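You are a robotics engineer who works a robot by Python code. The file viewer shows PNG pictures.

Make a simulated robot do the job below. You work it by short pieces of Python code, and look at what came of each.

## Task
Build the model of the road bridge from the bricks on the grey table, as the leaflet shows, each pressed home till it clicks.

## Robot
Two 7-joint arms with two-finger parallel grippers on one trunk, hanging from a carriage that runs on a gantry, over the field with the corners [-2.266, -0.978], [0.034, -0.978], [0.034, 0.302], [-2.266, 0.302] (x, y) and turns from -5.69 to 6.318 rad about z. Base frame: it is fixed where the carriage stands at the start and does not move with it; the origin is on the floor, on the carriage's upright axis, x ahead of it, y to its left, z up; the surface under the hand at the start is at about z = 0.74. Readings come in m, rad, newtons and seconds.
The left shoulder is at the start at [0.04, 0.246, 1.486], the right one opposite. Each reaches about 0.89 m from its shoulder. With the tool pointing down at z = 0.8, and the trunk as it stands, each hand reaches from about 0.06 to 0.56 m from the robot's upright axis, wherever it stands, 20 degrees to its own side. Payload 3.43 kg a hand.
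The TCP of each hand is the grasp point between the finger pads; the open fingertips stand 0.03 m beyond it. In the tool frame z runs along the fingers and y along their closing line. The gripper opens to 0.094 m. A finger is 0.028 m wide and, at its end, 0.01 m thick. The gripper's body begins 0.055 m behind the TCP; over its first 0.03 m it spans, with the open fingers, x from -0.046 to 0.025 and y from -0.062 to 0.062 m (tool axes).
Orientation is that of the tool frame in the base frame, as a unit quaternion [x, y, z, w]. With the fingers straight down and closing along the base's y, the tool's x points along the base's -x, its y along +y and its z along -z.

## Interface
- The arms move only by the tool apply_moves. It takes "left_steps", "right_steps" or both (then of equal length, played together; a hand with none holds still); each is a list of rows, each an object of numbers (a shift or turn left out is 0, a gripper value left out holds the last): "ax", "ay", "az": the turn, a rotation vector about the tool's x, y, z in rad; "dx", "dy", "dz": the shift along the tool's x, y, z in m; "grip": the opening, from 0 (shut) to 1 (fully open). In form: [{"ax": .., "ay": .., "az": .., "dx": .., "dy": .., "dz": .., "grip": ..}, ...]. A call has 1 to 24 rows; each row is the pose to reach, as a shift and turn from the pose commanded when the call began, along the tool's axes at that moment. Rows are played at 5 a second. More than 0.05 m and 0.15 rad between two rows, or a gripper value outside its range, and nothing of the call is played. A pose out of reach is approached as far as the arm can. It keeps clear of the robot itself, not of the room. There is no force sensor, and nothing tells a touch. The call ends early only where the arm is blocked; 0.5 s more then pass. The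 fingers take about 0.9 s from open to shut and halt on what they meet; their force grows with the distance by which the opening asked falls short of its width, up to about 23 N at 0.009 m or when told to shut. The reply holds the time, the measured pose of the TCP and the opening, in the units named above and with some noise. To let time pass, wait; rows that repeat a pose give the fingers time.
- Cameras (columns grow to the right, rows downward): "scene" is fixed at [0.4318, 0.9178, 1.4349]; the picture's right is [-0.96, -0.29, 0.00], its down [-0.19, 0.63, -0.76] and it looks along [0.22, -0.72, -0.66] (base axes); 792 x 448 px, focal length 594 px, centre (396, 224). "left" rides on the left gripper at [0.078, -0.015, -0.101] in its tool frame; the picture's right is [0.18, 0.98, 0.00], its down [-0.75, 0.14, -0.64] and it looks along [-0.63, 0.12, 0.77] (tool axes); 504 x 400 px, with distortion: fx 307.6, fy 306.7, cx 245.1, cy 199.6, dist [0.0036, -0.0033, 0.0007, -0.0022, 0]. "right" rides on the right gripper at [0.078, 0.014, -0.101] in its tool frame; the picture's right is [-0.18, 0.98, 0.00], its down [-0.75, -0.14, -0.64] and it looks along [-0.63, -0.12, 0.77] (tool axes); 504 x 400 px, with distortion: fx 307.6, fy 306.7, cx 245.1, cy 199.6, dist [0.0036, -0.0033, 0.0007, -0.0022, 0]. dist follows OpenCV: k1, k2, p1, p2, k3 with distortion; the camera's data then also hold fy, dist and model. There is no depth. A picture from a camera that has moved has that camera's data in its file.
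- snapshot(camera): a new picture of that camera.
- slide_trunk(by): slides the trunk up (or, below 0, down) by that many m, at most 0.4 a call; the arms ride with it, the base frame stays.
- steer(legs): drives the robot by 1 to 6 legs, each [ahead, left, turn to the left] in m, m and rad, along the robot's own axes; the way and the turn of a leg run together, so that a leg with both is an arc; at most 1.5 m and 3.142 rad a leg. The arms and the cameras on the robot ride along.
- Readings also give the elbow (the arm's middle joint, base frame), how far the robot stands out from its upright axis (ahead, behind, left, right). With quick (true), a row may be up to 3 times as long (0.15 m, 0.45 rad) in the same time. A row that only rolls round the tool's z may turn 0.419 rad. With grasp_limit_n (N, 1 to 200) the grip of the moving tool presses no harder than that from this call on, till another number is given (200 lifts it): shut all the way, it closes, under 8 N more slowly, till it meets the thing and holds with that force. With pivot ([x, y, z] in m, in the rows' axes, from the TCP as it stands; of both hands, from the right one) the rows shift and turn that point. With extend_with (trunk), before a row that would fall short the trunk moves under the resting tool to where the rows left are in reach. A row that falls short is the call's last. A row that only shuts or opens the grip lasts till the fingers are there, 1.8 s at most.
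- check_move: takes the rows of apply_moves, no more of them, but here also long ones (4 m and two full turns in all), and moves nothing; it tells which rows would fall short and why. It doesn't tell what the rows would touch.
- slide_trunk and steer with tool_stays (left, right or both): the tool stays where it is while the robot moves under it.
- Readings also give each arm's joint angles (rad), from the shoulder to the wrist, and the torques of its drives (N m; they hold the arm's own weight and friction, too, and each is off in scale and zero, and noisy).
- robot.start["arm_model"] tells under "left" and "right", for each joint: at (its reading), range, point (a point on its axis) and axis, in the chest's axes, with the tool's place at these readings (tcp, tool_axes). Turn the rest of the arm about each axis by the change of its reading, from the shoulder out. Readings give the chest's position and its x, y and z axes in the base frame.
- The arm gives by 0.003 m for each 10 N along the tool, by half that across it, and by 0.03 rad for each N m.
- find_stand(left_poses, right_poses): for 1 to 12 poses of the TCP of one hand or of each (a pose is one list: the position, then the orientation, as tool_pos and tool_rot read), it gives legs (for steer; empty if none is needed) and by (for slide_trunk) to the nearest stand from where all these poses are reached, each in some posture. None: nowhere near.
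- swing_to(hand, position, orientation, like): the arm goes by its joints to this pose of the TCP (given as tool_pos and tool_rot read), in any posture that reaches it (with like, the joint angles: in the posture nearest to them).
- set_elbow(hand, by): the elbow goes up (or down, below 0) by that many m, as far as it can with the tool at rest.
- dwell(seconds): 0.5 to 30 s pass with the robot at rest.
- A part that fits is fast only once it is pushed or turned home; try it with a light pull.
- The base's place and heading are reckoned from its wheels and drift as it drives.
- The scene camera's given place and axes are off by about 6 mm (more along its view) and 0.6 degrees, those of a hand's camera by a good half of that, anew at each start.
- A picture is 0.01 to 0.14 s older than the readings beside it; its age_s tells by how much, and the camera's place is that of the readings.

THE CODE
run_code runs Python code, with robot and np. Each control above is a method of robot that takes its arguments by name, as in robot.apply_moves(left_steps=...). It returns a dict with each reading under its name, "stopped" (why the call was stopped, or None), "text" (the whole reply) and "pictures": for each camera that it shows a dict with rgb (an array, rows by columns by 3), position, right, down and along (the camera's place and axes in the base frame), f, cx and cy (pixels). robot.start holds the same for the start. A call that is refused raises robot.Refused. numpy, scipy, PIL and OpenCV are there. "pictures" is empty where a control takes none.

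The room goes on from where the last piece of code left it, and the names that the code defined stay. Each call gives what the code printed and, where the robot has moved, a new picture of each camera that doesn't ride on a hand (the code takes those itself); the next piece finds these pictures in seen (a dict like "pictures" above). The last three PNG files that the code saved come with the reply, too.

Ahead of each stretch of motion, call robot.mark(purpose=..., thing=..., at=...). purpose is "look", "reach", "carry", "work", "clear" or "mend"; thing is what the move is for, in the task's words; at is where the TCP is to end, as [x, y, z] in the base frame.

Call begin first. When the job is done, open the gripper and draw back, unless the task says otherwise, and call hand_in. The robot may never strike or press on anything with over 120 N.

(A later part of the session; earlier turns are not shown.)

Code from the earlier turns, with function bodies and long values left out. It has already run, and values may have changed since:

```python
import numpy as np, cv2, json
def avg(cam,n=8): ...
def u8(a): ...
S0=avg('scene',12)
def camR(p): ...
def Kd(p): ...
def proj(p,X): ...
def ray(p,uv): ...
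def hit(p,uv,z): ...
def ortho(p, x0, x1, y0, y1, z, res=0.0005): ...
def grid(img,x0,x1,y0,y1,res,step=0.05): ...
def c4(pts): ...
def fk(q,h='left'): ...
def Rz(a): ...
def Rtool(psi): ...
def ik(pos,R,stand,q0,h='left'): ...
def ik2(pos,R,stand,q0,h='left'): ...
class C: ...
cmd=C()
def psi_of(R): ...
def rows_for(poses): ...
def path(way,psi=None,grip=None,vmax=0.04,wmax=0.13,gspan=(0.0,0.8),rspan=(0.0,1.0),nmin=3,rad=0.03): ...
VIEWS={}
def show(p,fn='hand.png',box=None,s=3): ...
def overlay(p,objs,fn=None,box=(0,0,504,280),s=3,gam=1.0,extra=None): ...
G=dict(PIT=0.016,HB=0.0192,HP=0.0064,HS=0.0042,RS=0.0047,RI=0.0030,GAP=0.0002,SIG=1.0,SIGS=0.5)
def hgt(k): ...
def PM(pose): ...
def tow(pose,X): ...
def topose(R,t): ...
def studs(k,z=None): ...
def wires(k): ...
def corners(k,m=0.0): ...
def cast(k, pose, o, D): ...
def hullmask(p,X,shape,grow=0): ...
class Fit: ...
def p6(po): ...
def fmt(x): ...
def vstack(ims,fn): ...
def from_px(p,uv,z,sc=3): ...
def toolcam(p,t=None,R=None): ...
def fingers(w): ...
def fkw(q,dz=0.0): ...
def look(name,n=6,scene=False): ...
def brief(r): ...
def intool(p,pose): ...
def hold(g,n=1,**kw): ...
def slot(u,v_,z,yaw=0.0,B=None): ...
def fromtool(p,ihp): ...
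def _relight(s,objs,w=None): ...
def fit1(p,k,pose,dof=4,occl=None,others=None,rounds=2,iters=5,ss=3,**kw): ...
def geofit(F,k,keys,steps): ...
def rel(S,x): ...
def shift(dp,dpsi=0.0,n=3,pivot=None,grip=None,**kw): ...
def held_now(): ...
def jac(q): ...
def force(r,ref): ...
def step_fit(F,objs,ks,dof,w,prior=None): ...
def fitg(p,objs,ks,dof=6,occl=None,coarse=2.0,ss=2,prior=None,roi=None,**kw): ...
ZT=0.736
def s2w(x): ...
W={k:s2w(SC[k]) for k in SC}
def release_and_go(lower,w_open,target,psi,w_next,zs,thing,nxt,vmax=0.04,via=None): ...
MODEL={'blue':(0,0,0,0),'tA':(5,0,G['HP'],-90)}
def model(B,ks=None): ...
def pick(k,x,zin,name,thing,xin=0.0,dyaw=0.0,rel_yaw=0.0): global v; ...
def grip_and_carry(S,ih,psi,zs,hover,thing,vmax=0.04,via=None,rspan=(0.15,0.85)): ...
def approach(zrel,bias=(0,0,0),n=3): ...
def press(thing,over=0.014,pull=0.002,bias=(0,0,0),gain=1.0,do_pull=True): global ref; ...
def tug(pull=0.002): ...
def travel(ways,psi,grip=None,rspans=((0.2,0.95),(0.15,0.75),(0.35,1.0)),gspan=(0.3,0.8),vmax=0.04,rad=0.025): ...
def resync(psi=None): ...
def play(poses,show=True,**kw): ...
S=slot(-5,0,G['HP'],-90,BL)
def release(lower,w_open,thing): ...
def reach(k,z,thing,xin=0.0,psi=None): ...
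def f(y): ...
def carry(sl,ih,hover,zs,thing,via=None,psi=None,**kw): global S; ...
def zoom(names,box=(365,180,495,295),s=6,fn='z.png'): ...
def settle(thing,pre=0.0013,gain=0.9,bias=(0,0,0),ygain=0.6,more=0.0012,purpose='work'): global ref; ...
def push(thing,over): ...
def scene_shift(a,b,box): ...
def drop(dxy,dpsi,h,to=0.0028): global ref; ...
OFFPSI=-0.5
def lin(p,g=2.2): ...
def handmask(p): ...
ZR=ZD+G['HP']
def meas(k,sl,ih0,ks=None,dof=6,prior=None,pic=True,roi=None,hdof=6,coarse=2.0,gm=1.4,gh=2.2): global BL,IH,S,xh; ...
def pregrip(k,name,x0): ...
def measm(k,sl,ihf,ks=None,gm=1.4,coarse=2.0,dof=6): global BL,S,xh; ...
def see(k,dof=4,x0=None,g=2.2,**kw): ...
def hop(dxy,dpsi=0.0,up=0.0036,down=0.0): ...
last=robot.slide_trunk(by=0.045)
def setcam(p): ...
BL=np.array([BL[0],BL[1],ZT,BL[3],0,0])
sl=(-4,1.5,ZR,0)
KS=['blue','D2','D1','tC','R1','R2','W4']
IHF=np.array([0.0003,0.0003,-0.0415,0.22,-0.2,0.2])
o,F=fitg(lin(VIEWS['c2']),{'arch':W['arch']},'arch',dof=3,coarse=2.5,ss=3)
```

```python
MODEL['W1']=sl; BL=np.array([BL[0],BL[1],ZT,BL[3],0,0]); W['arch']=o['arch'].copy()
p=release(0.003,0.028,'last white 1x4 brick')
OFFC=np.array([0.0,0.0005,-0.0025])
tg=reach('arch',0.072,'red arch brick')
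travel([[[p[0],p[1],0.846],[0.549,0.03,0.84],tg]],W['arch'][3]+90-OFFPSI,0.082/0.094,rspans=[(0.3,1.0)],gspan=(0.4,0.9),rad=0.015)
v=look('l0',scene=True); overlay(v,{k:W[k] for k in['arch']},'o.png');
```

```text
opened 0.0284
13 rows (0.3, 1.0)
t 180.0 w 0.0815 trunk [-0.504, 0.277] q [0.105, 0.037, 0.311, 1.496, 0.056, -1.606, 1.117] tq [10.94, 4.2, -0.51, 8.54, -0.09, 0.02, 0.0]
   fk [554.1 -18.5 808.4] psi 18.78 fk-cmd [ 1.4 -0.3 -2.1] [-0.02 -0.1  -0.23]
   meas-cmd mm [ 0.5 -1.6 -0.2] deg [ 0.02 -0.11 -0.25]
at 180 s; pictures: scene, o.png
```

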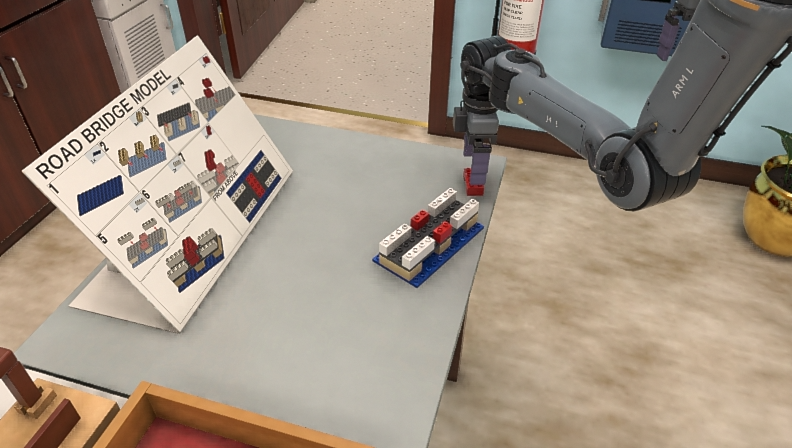

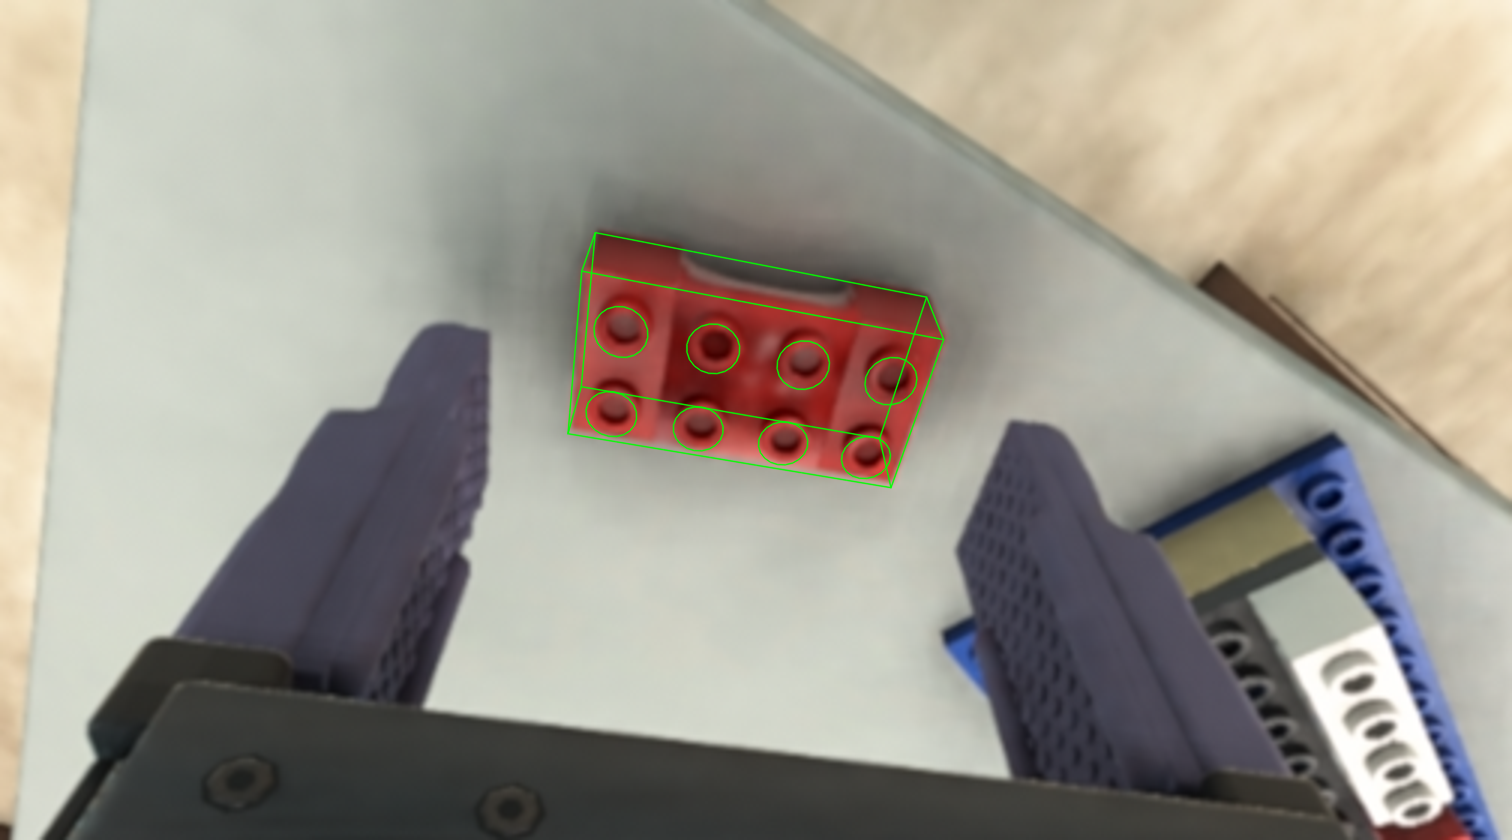

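```python
def archmask(p,pose):
    X=np.array([[a,b,z] for a in(-0.0175,0.0175) for b in (-0.016,0.016) for z in(-0.002,0.0175)]); Xw=tow(pose,X)
    near=np.linalg.norm(Xw[:,:2]-p['position'][:2],axis=1); sgn=np.sign(X[near.argmin(),1])
    return hullmask(p,Xw[np.sign(X[:,1])==sgn],p['rgb'].shape[:2],1)
x,F=see('arch',coarse=2.0,mask=archmask(v,W['arch'])); x,F=see('arch',x0=x,coarse=0,mask=archmask(v,x)); vstack([F.pic(4,gam=0.45)],'fit.png')
```

```text
arch [552.01 -17.46 735.42 mm | -71.50 0.00 0.00] sd [0.06 0.04 0.12 mm | 0.05 0.00 0.00] rms 5.0 mx 0.02 in hand [-1.74 1.67 -72.98 mm | -90.28 0.05 0.09]
arch [551.99 -17.46 735.42 mm | -71.50 0.00 0.00] sd [0.05 0.04 0.12 mm | 0.05 0.00 0.00] rms 5.0 mx 0.02 in hand [-1.75 1.67 -72.98 mm | -90.28 0.05 0.09]
at 180 s; pictures: fit.png
```

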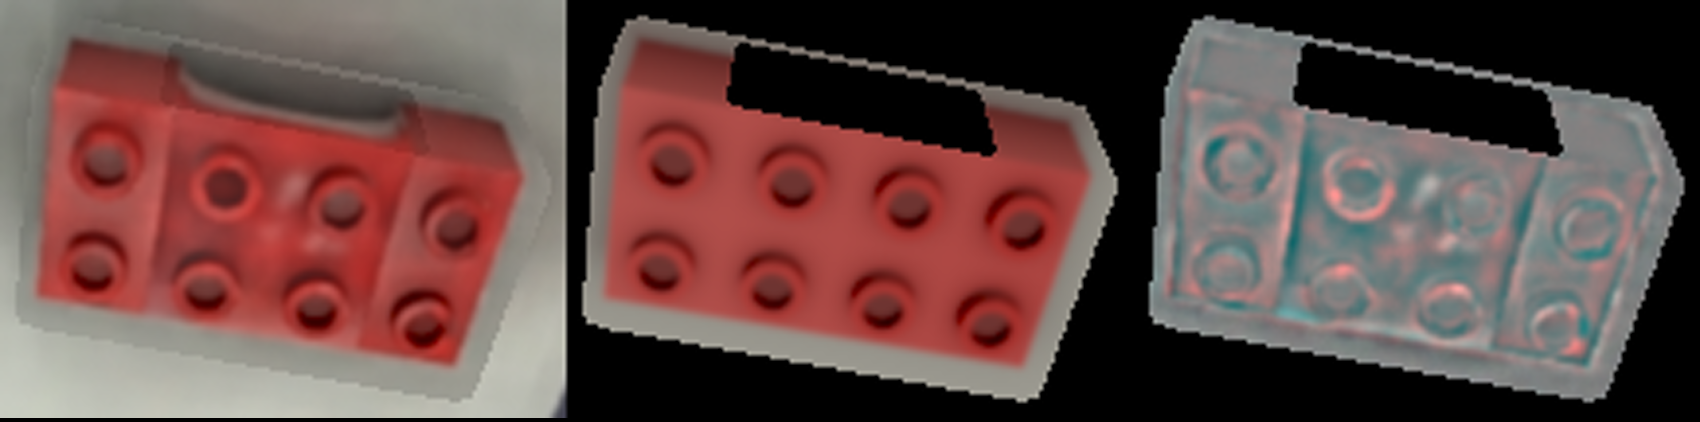

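```python
pick('arch',x,-0.0405,'l1','red arch brick',rel_yaw=-90); hold(0.0,show=False); print('gripped',last['left_width'])
sl=(0,0,ZR+G['HB'],-90); OFFC=np.array([0.0018,0.0,-0.0025]); BL[:2]=[0.590,0.1712]; BL[3]=66.9
carry(sl,[0.0003,0.0003,-0.0405,0.25],0.009,0.856,'red arch brick',psi=BL[3],rspans=[(0.15,0.75),(0.18,0.75)],rad=0.02)
v=look('l2',scene=True); overlay(v,{**model(BL,['R1','R2','W4','W1']),'arch#':fromtool(v,[0.0003,0.0003,-0.0405,-89.75])},'o.png',gam=0.8);
```

```text
gripped 0.0626
15 rows (0.15, 0.75)
t 185.9 w 0.0626 trunk [-0.504, 0.277] q [-0.12, -0.049, 0.681, 1.824, 0.307, -1.705, 1.337] tq [5.52, 6.97, -0.6, 8.28, 0.05, 0.11, 0.05]
   fk [589.2 171.9 835.8] psi 66.73 fk-cmd [ 0.9  1.1 -3.4] [-0.18  0.01 -0.42]
   meas-cmd mm [ 1.4  1.2 -2.3] deg [-0.1  -0.06 -0.41]
at 186 s; pictures: scene, o.png
```

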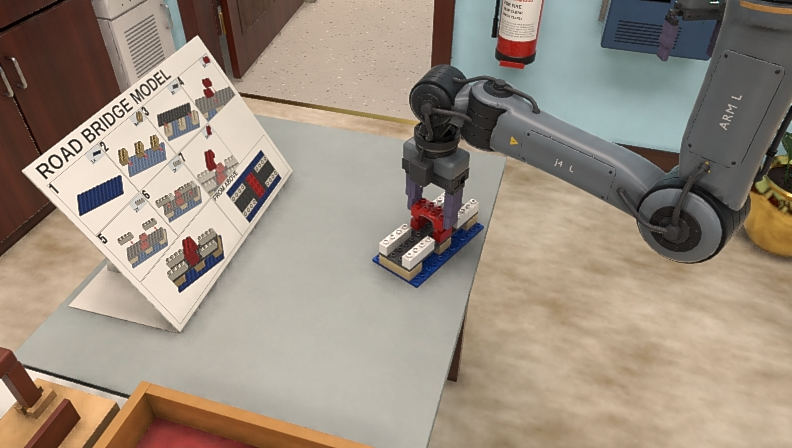

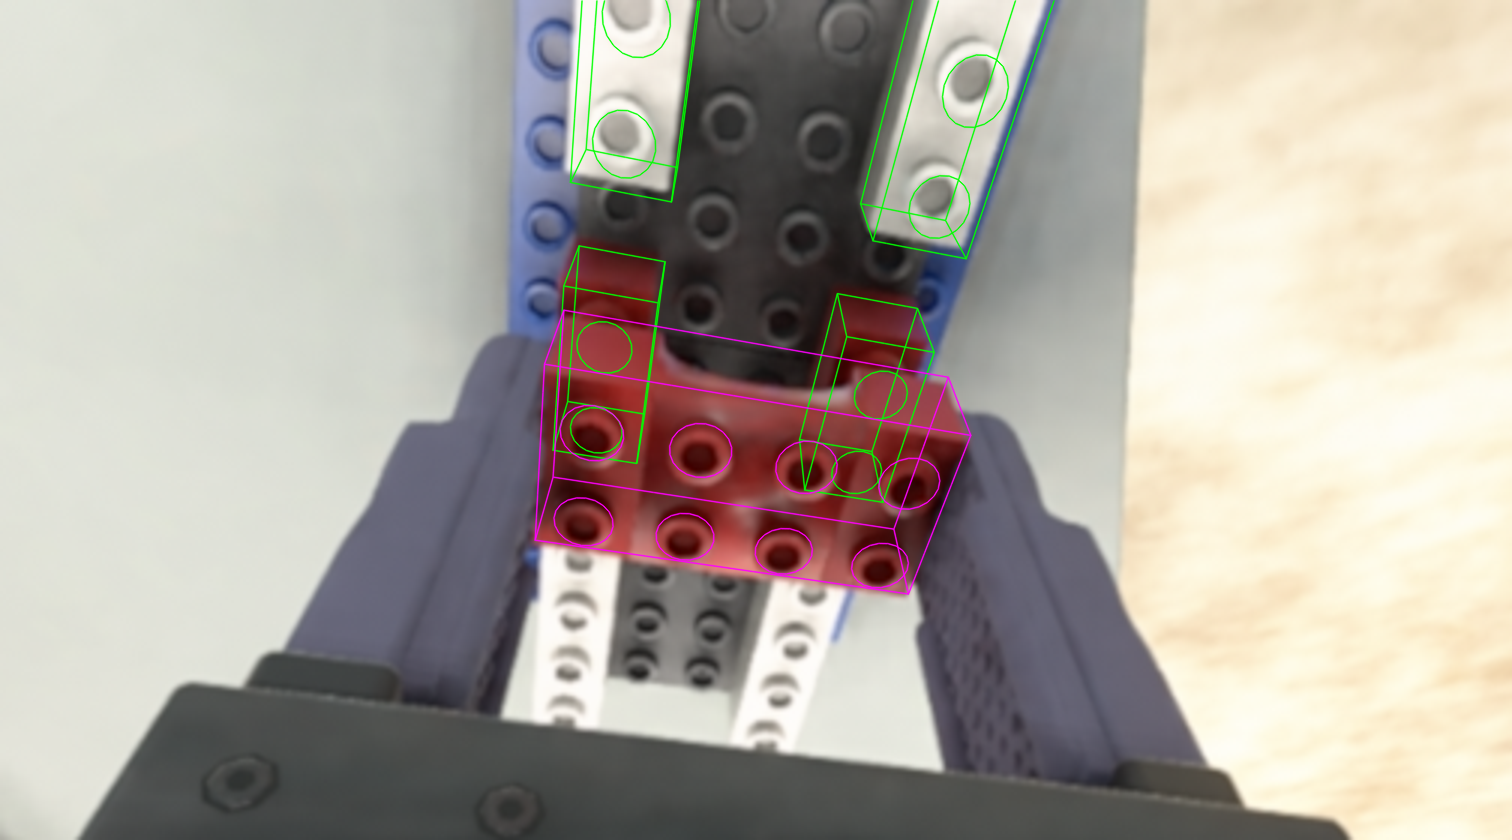

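```python
p1=VIEWS['l1']; o,F=fitg(lin(p1),{'arch':x},'arch',dof=4,ss=3,mask=archmask(p1,x)); ih1=intool(p1,o['arch']); print('before closing',fmt(o['arch']),fmt(ih1))
KS=['blue','D2','D1','R1','R2','W4','W1','W2','W3']
IHF=np.array([ih1[0],0.0003,ih1[2],-89.78,-0.2,0.2]); Fb=measm('arch',sl,IHF,KS,coarse=2.5)
def held_arch(ihf,dof=6):
    x0=fromtool(v,ihf); o,F=fitg(lin(v),{'arch':x0,**model(BL,KS)},'arch',dof=dof,margin=3,ground=False,ss=3,coarse=1.5,mask=archmask(v,x0))
    print('held in hand',fmt(intool(v,o['arch'])),'sd',fmt(F.sd),'rel',fmt(rel(S,o['arch'])),F.rms); return intool(v,o['arch']),F
a6,Fh=held_arch(IHF); a4,_=held_arch(IHF,4)
vstack([Fb.pic(3,gam=0.6),Fh.pic(4,gam=0.4)],'fit.png')
```

```text
before closing [552.06 -16.61 734.89 mm | -71.52 0.00 0.00] [1.47 -0.60 -39.84 mm | -89.70 -0.10 0.08]
plate [590.50 169.34 734.92 mm | 66.89 -0.45 -0.16] rms 5.4 mx 0.02
slot in hand [-1.39 -1.84 -49.68 mm | -89.84 -0.26 0.18]
held rel. slot [-2.08 2.82 9.86 mm | 0.06 -0.02 0.06]
held in hand [1.03 0.25 -40.01 mm | -89.75 -0.20 0.35] sd [0.02 0.07 0.11 mm | 0.09 0.12 0.13] rel [-2.03 2.39 9.69 mm | 0.09 -0.17 0.06] 4.767020740018326
held in hand [1.10 0.26 -40.04 mm | -89.74 -0.20 0.20] sd [0.02 0.06 0.09 mm | 0.04 0.00 0.00] rel [-2.04 2.46 9.65 mm | 0.10 -0.02 0.06] 4.808187798517107
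at 186 s; pictures: fit.png
```

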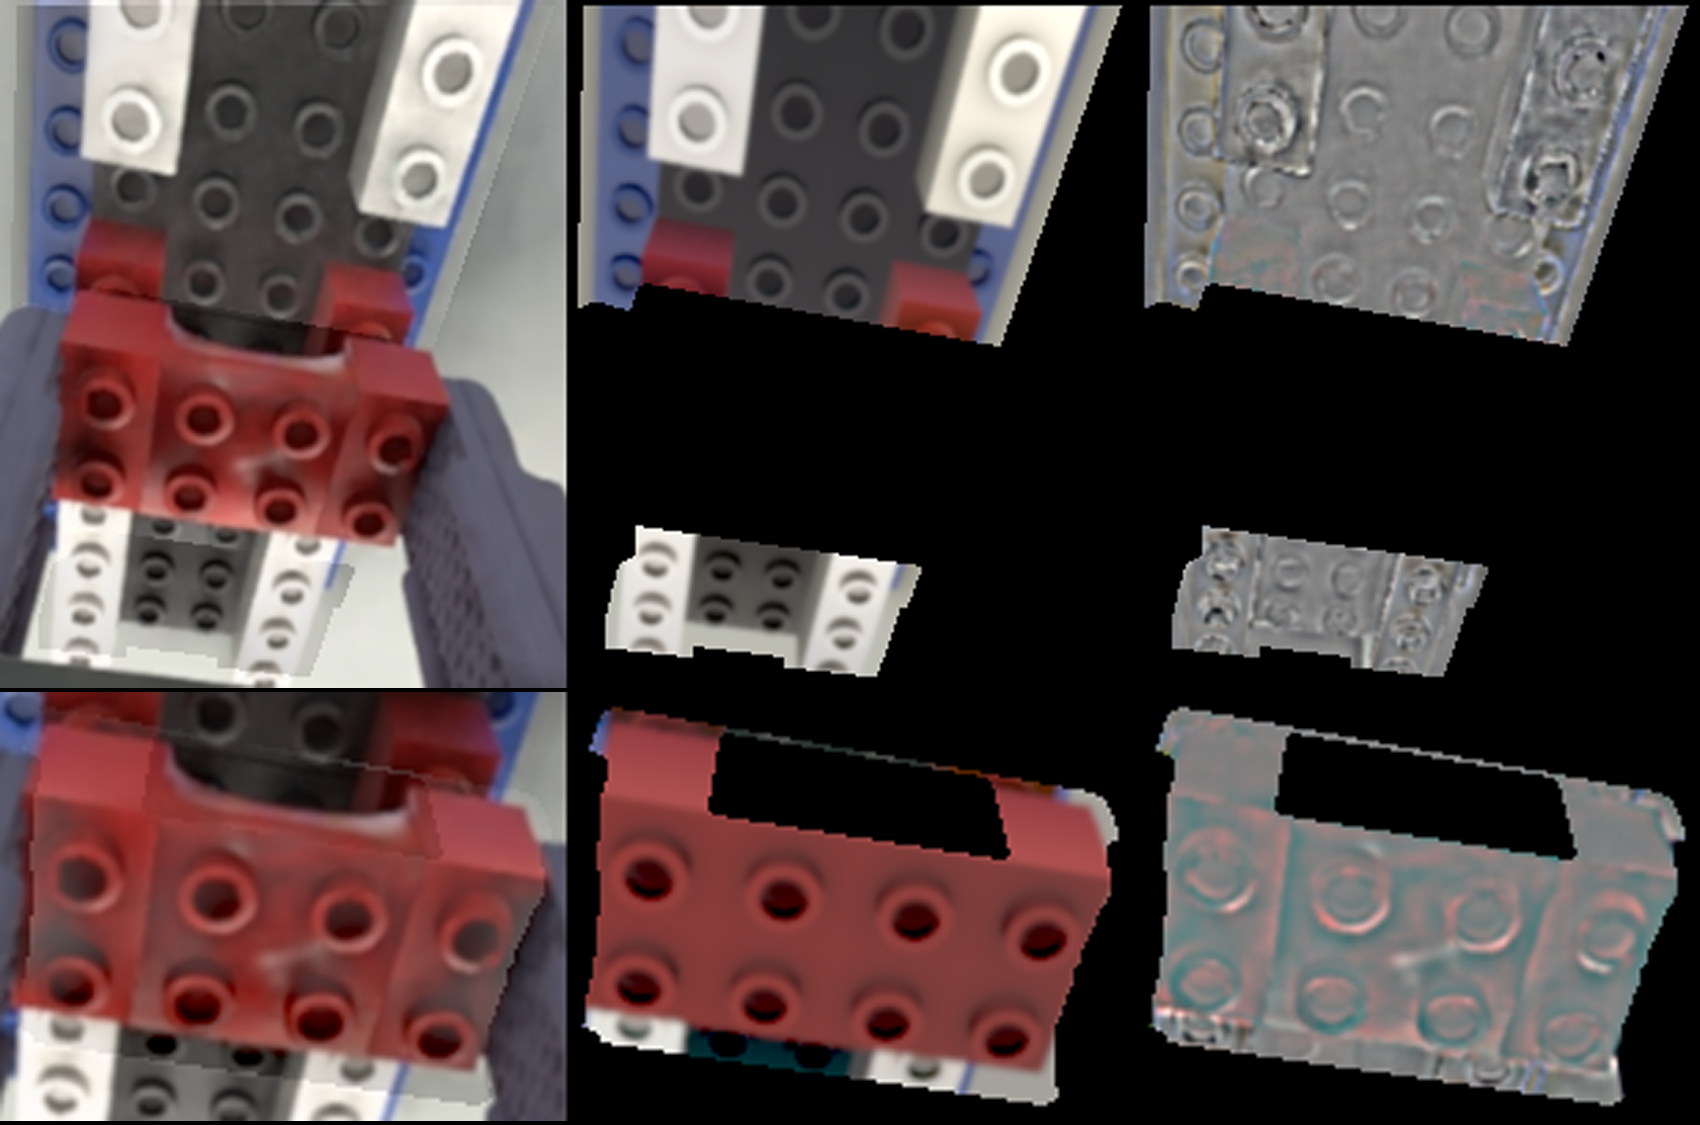

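```python
IHF=np.array([0.00112,0.0003,-0.04,-89.76,-0.2,0.25]); xh=fromtool(v,IHF); print(fmt(rel(S,xh))); approach(0.0059,(-0.0003,0.0003,0),n=3); v=look('l3',4)
```

```text
[-2.08 2.48 9.70 mm | 0.08 -0.07 0.06]
t 186.8 w 0.0626 trunk [-0.504, 0.277] q [-0.115, -0.045, 0.674, 1.812, 0.309, -1.698, 1.34] tq [5.42, 6.15, 0.1, 8.43, 0.0, 0.11, 0.05]
   fk [590.4 168.6 833.6] psi 66.61 fk-cmd [ 1.2  0.5 -1.8] [-0.15 -0.06 -0.46]
   meas-cmd mm [ 2.1  0.4 -0.3] deg [-0.1  -0.06 -0.48]
at 187 s; pictures: scene
```

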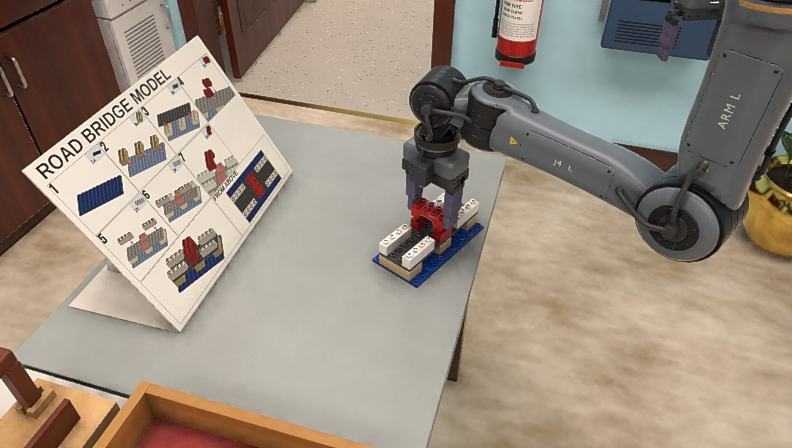

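```python
measm('arch',sl,IHF,KS);
```

```text
plate [590.90 169.84 735.36 mm | 66.79 -0.39 -0.23] rms 5.4 mx 0.03
slot in hand [1.68 0.45 -47.04 mm | -89.82 -0.25 0.15]
held rel. slot [0.17 -0.58 7.04 mm | 0.06 -0.10 0.05]
at 187 s; pictures: none, as the robot has not moved
```

```python
robot.mark(purpose='work',thing='red arch brick',at=[float(c) for c in S[:3]+[0,0,0.04]])
drop([-0.00003,0.00028],0.0,0.0067,to=0.0023); v=look('l4',4)
```

```text
t 187.6 w 0.0626 trunk [-0.504, 0.277] q [-0.112, -0.045, 0.674, 1.801, 0.309, -1.691, 1.342] tq [5.02, 6.05, -0.5, 6.57, -0.01, 0.42, 0.04]
   fk [590.6 168.  830.4] psi 66.75 fk-cmd [ 1.4 -0.4 -0.6] [-0.09  0.03 -0.32]
   meas-cmd mm [ 2.2 -0.7  0.6] deg [-0.1  -0.06 -0.48]
force [ 2.9 -1.6 -6.4]
at 188 s; pictures: scene
```

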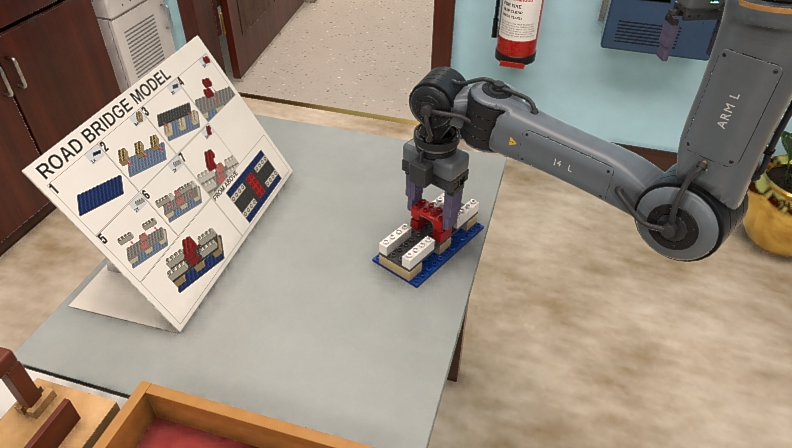

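```python
measm('arch',sl,IHF,KS);
```

```text
plate [590.79 170.21 734.86 mm | 66.89 -0.39 -0.33] rms 5.7 mx 0.03
slot in hand [2.38 1.15 -44.35 mm | -89.86 -0.45 0.14]
held rel. slot [0.88 -1.28 4.34 mm | 0.10 -0.11 0.25]
at 188 s; pictures: none, as the robot has not moved
```

```python
robot.mark(purpose='mend',thing='red arch brick',at=[0.5906,0.168,0.829])
hop([-0.0005,+0.0007],up=0.004)
v=look('l5',4)
measm('arch',sl,IHF,KS)
print(last['left_tool_pos'] if 'left_tool_pos' in last else [k for k in last.keys()])
```

```text
t 188.8 w 0.0626 trunk [-0.504, 0.277] q [-0.112, -0.044, 0.674, 1.799, 0.311, -1.691, 1.34] tq [4.49, 6.38, -0.73, 6.37, 0.06, 0.32, 0.09]
   fk [590.8 168.5 829.9] psi 66.75 fk-cmd [ 1.8 -0.8 -1.1] [-0.03  0.08 -0.32]
   meas-cmd mm [ 3.6 -1.1  1. ] deg [ 0.    0.   -0.48]
force [ 2.9 -1.  -6.7]
plate [590.83 170.10 734.49 mm | 66.88 -0.42 -0.28] rms 5.9 mx 0.02
slot in hand [1.81 0.96 -44.25 mm | -89.87 -0.49 0.22]
held rel. slot [0.70 -0.71 4.24 mm | 0.11 -0.03 0.29]
[0.5926, 0.1681, 0.832]
at 189 s; pictures: scene
```

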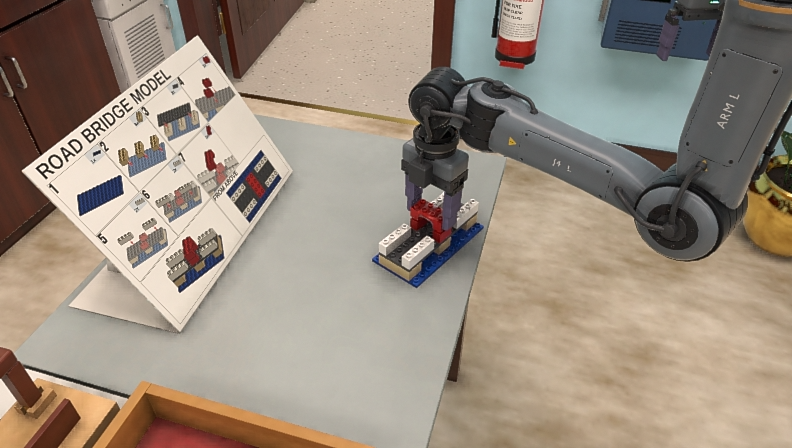

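```python
hop([-0.0006,+0.0006],up=0.004)
v=look('l6',4)
measm('arch',sl,IHF,KS)
```

```text
t 189.8 w 0.0626 trunk [-0.504, 0.277] q [-0.113, -0.047, 0.679, 1.801, 0.311, -1.688, 1.333] tq [4.61, 6.17, -0.23, 6.97, 0.01, 0.32, 0.1]
   fk [591.  170.  829.7] psi 66.65 fk-cmd [ 2.2 -0.  -1.3] [-0.1  -0.03 -0.42]
   meas-cmd mm [ 2.8 -0.3 -0.1] deg [-0.1  -0.06 -0.48]
force [ 1.9 -0.4 -4.8]
plate [591.45 170.55 735.12 mm | 66.84 -0.38 -0.39] rms 5.4 mx 0.03
slot in hand [0.95 0.29 -43.43 mm | -89.81 -0.44 0.12]
held rel. slot [0.02 0.17 3.43 mm | 0.05 -0.13 0.24]
at 190 s; pictures: scene
```

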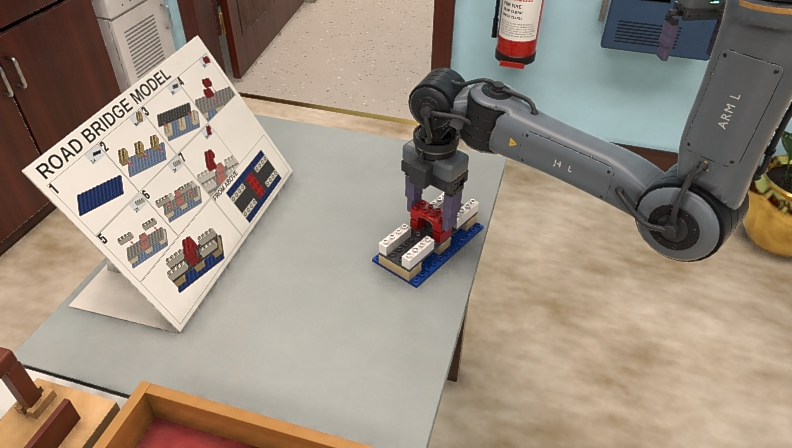

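```python
push('red arch brick',0.009)
v=look('l7',4)
measm('arch',sl,IHF,KS)
r=held_arch(IHF)
```

```text
t 190.8 w 0.0626 trunk [-0.504, 0.277] q [-0.11, -0.049, 0.681, 1.789, 0.312, -1.679, 1.332] tq [1.72, 3.01, -0.04, 1.07, -0.04, 1.45, 0.03]
   fk [590.8 169.8 825.7] psi 66.80 fk-cmd [ 2.1 -0.2  6. ] [-0.07  0.1  -0.27]
   meas-cmd mm [ 4.6 -1.2  7.7] deg [-0.16  0.03 -0.32]
force [  6.6  -2.1 -24.1]
plate [591.09 170.51 734.54 mm | 66.94 -0.36 -0.28] rms 5.8 mx 0.03
slot in hand [0.98 0.35 -40.00 mm | -89.85 -0.46 0.12]
held rel. slot [0.05 0.14 0.00 mm | 0.09 -0.13 0.26]
held in hand [1.13 0.17 -39.66 mm | -89.82 -0.42 -0.20] sd [0.03 0.08 0.12 mm | 0.10 0.16 0.14] rel [0.19 0.15 0.34 mm | 0.03 0.32 0.04] 4.949220583299185
at 191 s; pictures: scene
```

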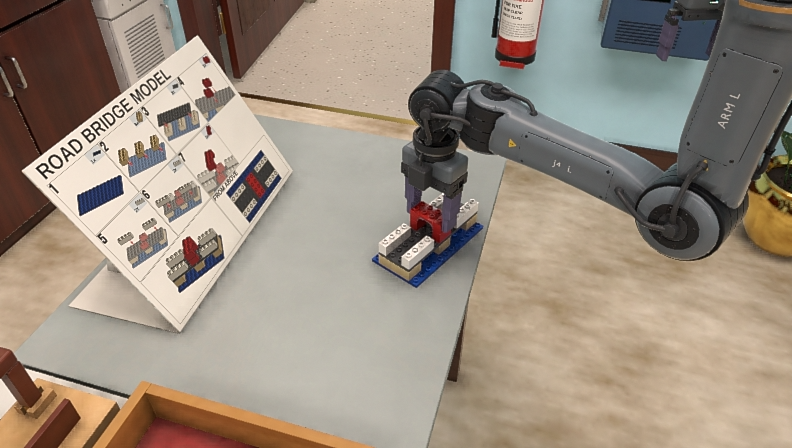

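```python
tug(0.0022)
v=look('l8',4)
measm('arch',sl,IHF,KS)
r=held_arch(IHF)
show(v,'a.png') if False else None
from PIL import Image
print(type(v), v.keys() if isinstance(v,dict) else dir(v))
```

```text
t 191.9 w 0.0626 trunk [-0.504, 0.277] q [-0.112, -0.049, 0.679, 1.796, 0.314, -1.682, 1.33] tq [5.01, 6.21, -0.61, 9.11, -0.02, -0.03, 0.06]
   fk [590.6 169.6 827.7] psi 66.67 fk-cmd [ 1.9 -0.4 -3.2] [-0.14 -0.03 -0.4 ]
   meas-cmd mm [ 2.8 -0.7 -1.3] deg [-0.25 -0.03 -0.32]
force [-2.   0.5  2.5]
plate [591.13 170.22 736.49 mm | 66.82 -0.36 -0.43] rms 5.6 mx 0.03
slot in hand [0.99 0.33 -40.02 mm | -89.85 -0.45 0.05]
held rel. slot [0.03 0.13 0.02 mm | 0.09 -0.20 0.25]
held in hand [1.16 0.20 -39.66 mm | -89.78 -0.27 -0.30] sd [0.03 0.08 0.12 mm | 0.10 0.15 0.14] rel [0.13 0.18 0.36 mm | 0.07 0.34 0.18] 4.649578314418545
<class 'dict'> dict_keys(['position', 'right', 'down', 'along', 'f', 'cx', 'cy', 'fy', 'dist', 'model', 'age_s', 'rgb', 'tool_pos', 'tool_R', 'cmd_p', 'cmd_R', 'w', 'q', 'chest', 'P', 'R', 'raw_position', 'raw_R'])
at 192 s; pictures: scene
```

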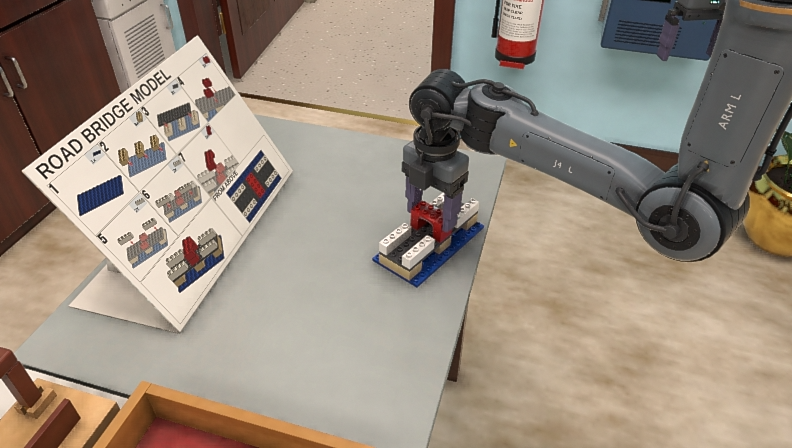

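```python
im=Image.fromarray(np.asarray(v['rgb']).astype(np.uint8)); im.resize((1260,1000),Image.LANCZOS).save('a.png')
```

```text
at 192 s; pictures: a.png
```

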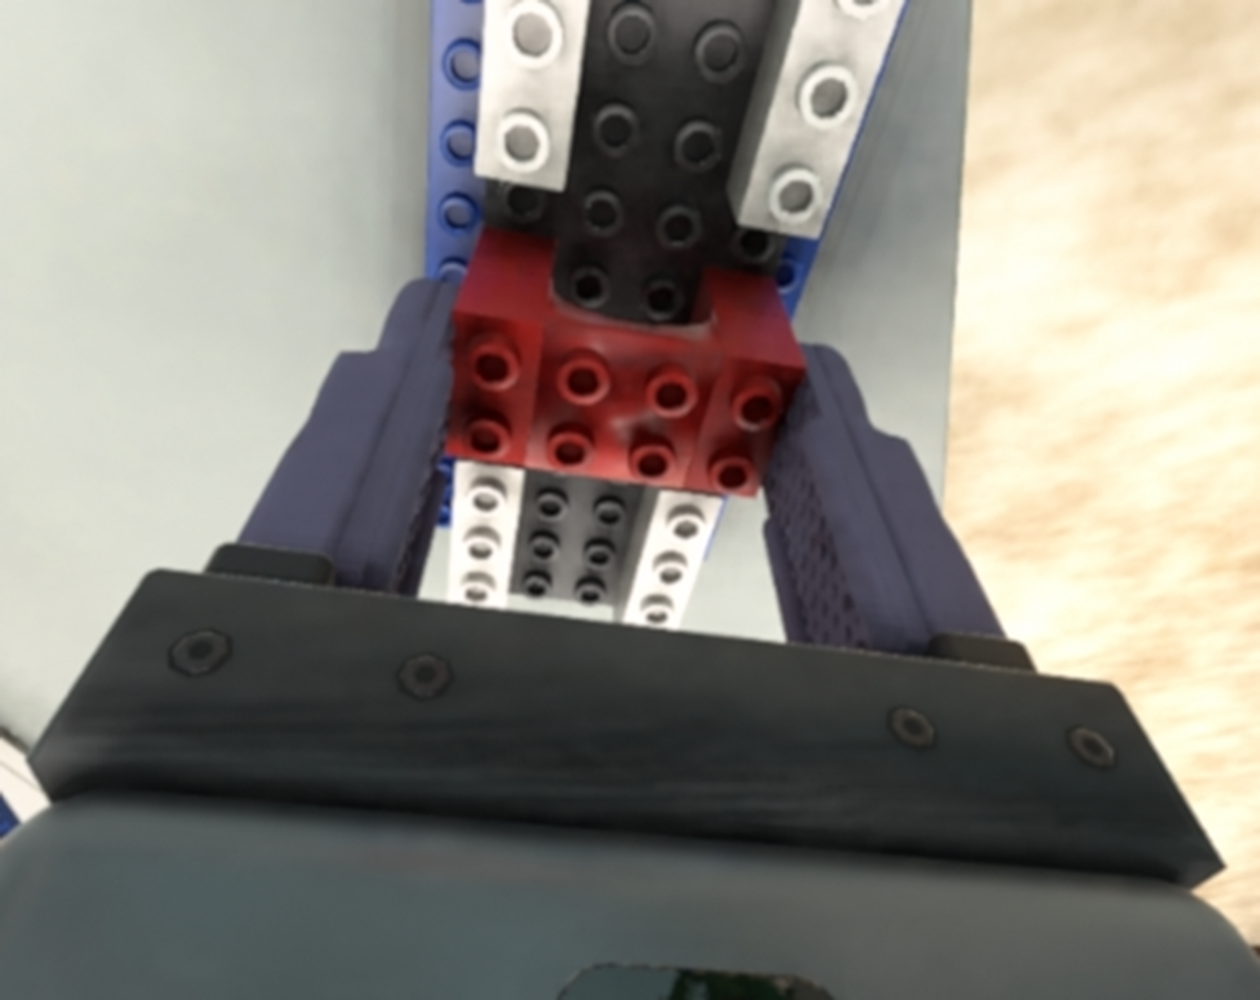

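```python
p=release(0.0022,0.082,'red arch brick')
x,y=cmd.p[:2]
robot.mark(purpose='clear',thing='road bridge model',at=[float(x),float(y),0.93])
r=travel([[[x,y,0.93]],[[x,y,0.91]],[[x,y,0.89]]],cmd.psi,grip=1.0)
v=look('fin',6,scene=True)
im=Image.fromarray(np.asarray(v['rgb']).astype(np.uint8)); im.resize((1260,1000),Image.LANCZOS).save('a.png')
print(last['left_tool_pos'],last['left_width'])
```

```text
opened 0.0816
4 rows (0.2, 0.95)
t 194.1 w 0.0928 trunk [-0.504, 0.277] q [-0.14, 0.049, 0.635, 2.035, 0.325, -1.963, 1.395] tq [4.85, 8.41, 0.52, 7.91, -0.07, -0.05, 0.03]
   fk [590.2 170.4 927.6] psi 66.70 fk-cmd [ 1.4  0.4 -2.4] [-0.2  -0.31 -0.37]
   meas-cmd mm [ 1.9 -0.8 -1.2] deg [-0.13 -0.22 -0.48]
[0.5906, 0.1692, 0.9288] 0.0928
at 194 s; pictures: scene, a.png
```

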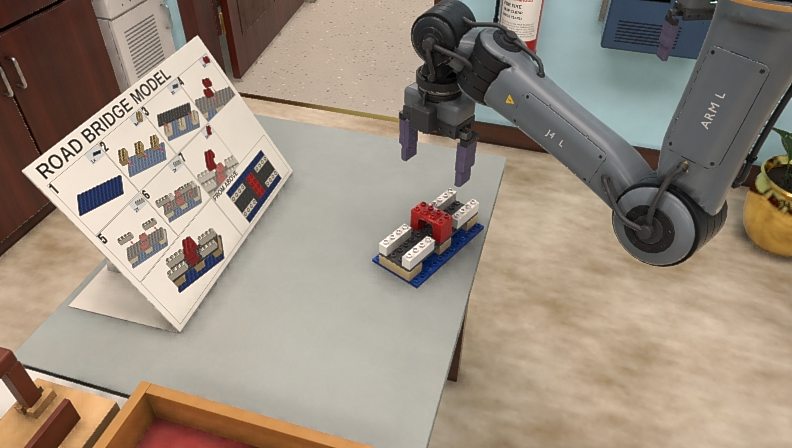

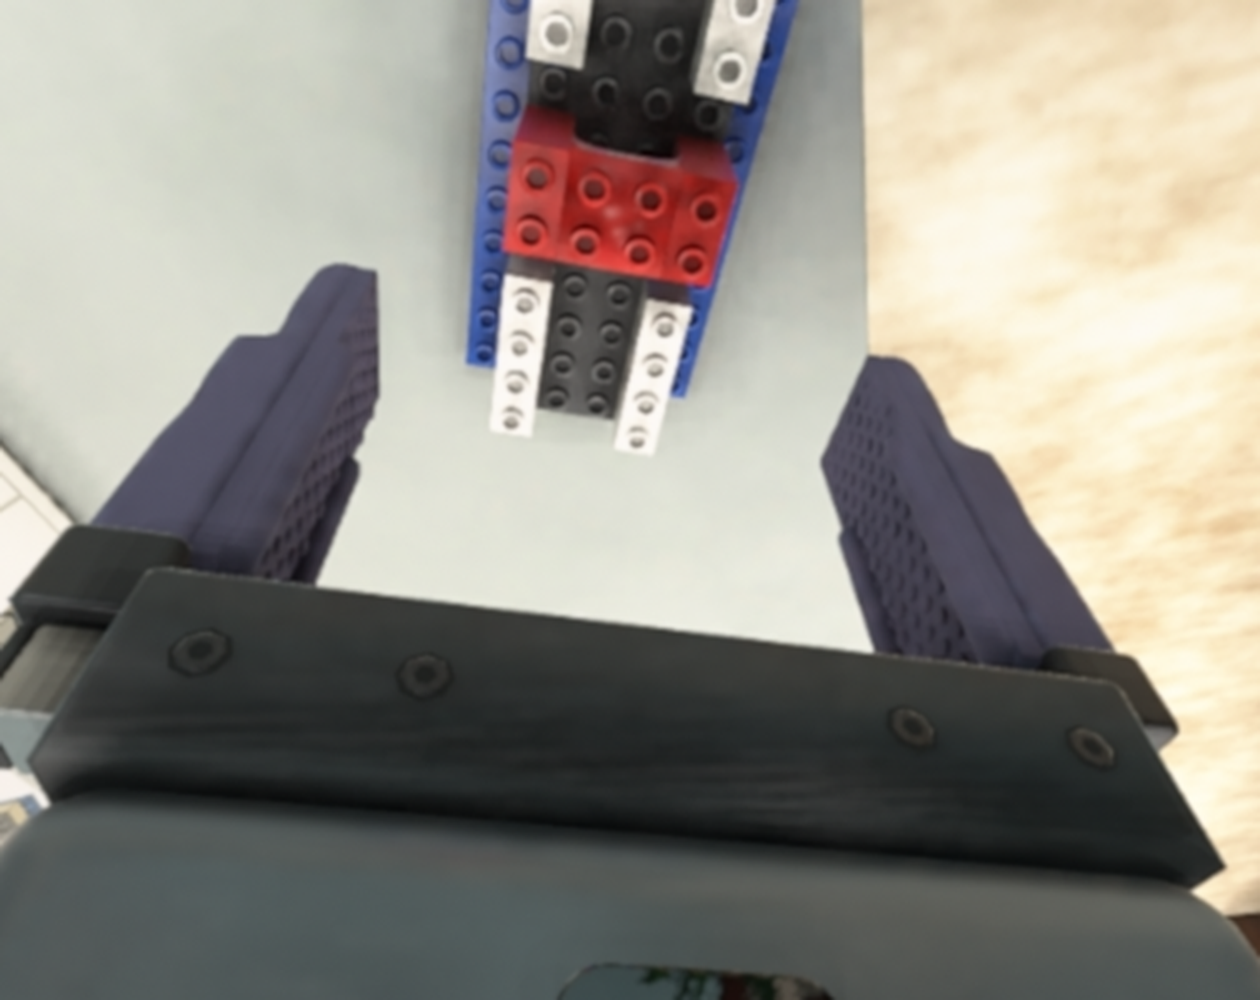

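```python
acc=[np.asarray(robot.snapshot(camera='scene')['pictures']['scene']['rgb'],float) for _ in range(8)]
sc=np.mean(acc,0).clip(0,255).astype(np.uint8); I=Image.fromarray(sc)
I.crop((355,170,505,300)).resize((1200,1040),Image.LANCZOS).save('m.png')
I.crop((130,130,300,310)).resize((1020,1080),Image.LANCZOS).save('lf.png')
try:
    M=model(BL,KS+['arch']) if 'arch' in MODEL else {**model(BL,KS),'arch':slot(*sl,B=BL)}
    o,Fb=fitg(lin(v,1.4),M,list(M),dof=6,coarse=2.0)
    print('rms',Fb.rms)
    o2,F2=fitg(lin(v,1.4),o,'arch',dof=3 if False else 6,margin=3,coarse=1.5)
    print('arch rel. slot',fmt(rel(o['arch'],o2['arch'])),'sd',fmt(F2.sd))
except Exception as e:
    print('fit',repr(e))
print(list(MODEL))
```

```text
rms 6.760821710606176
arch rel. slot [0.23 0.46 -0.47 mm | 0.14 0.89 -0.19] sd [0.04 0.11 0.31 mm | 0.13 0.36 0.36]
['blue', 'tA', 'tB', 'tC', 'D2', 'D1', 'R1', 'R2', 'W4', 'W2', 'W3', 'W1']
at 194 s; pictures: m.png, lf.png
```

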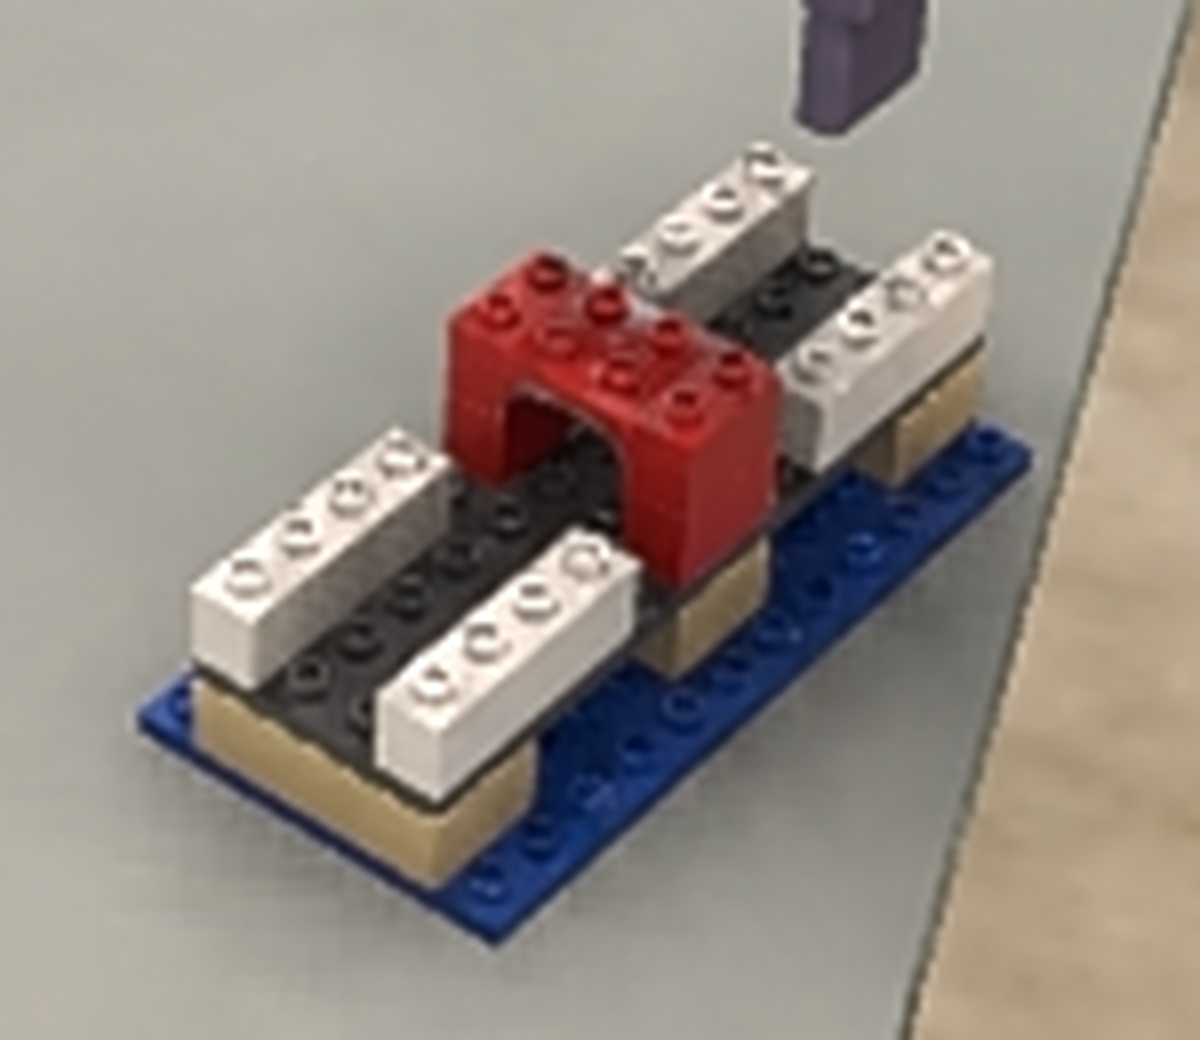

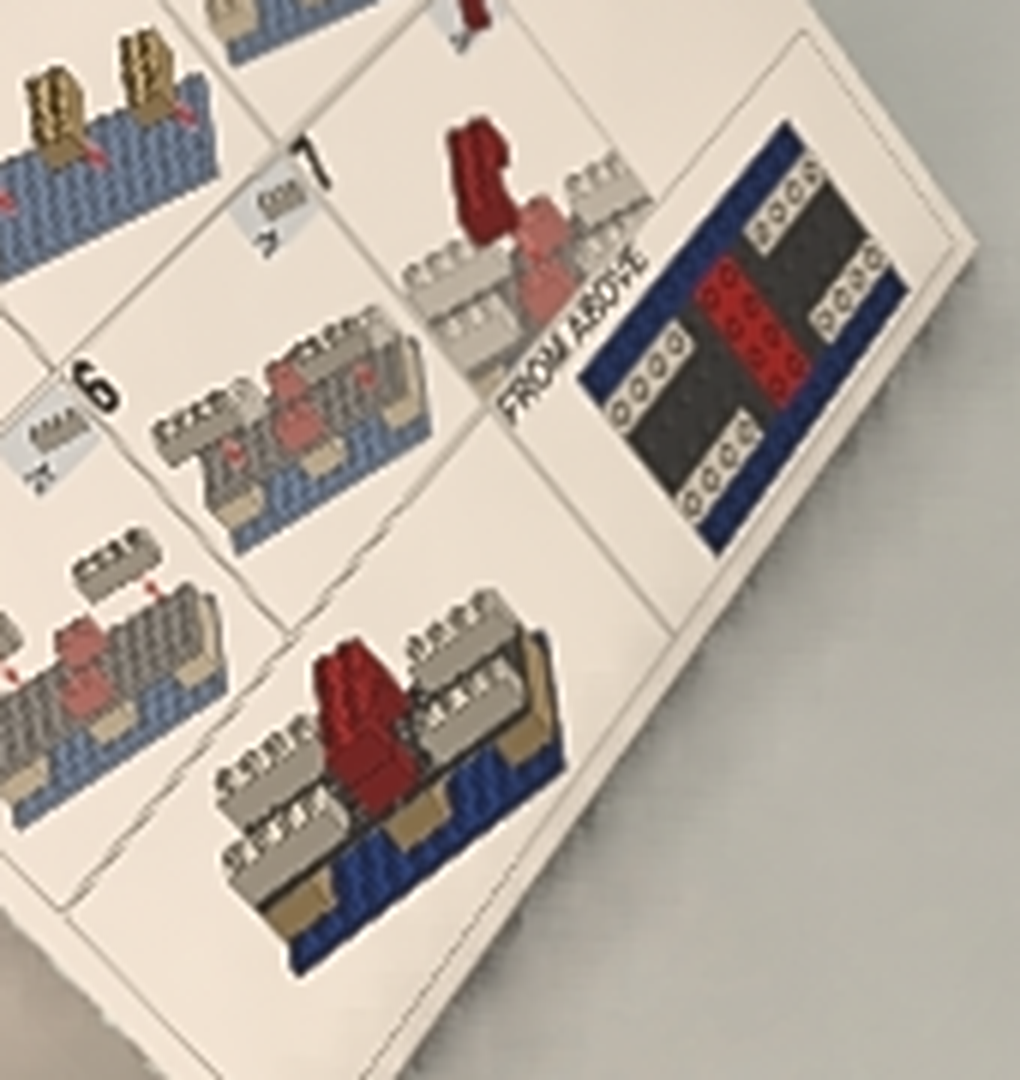

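Request:
hand_in()

```text
Handed in.
```

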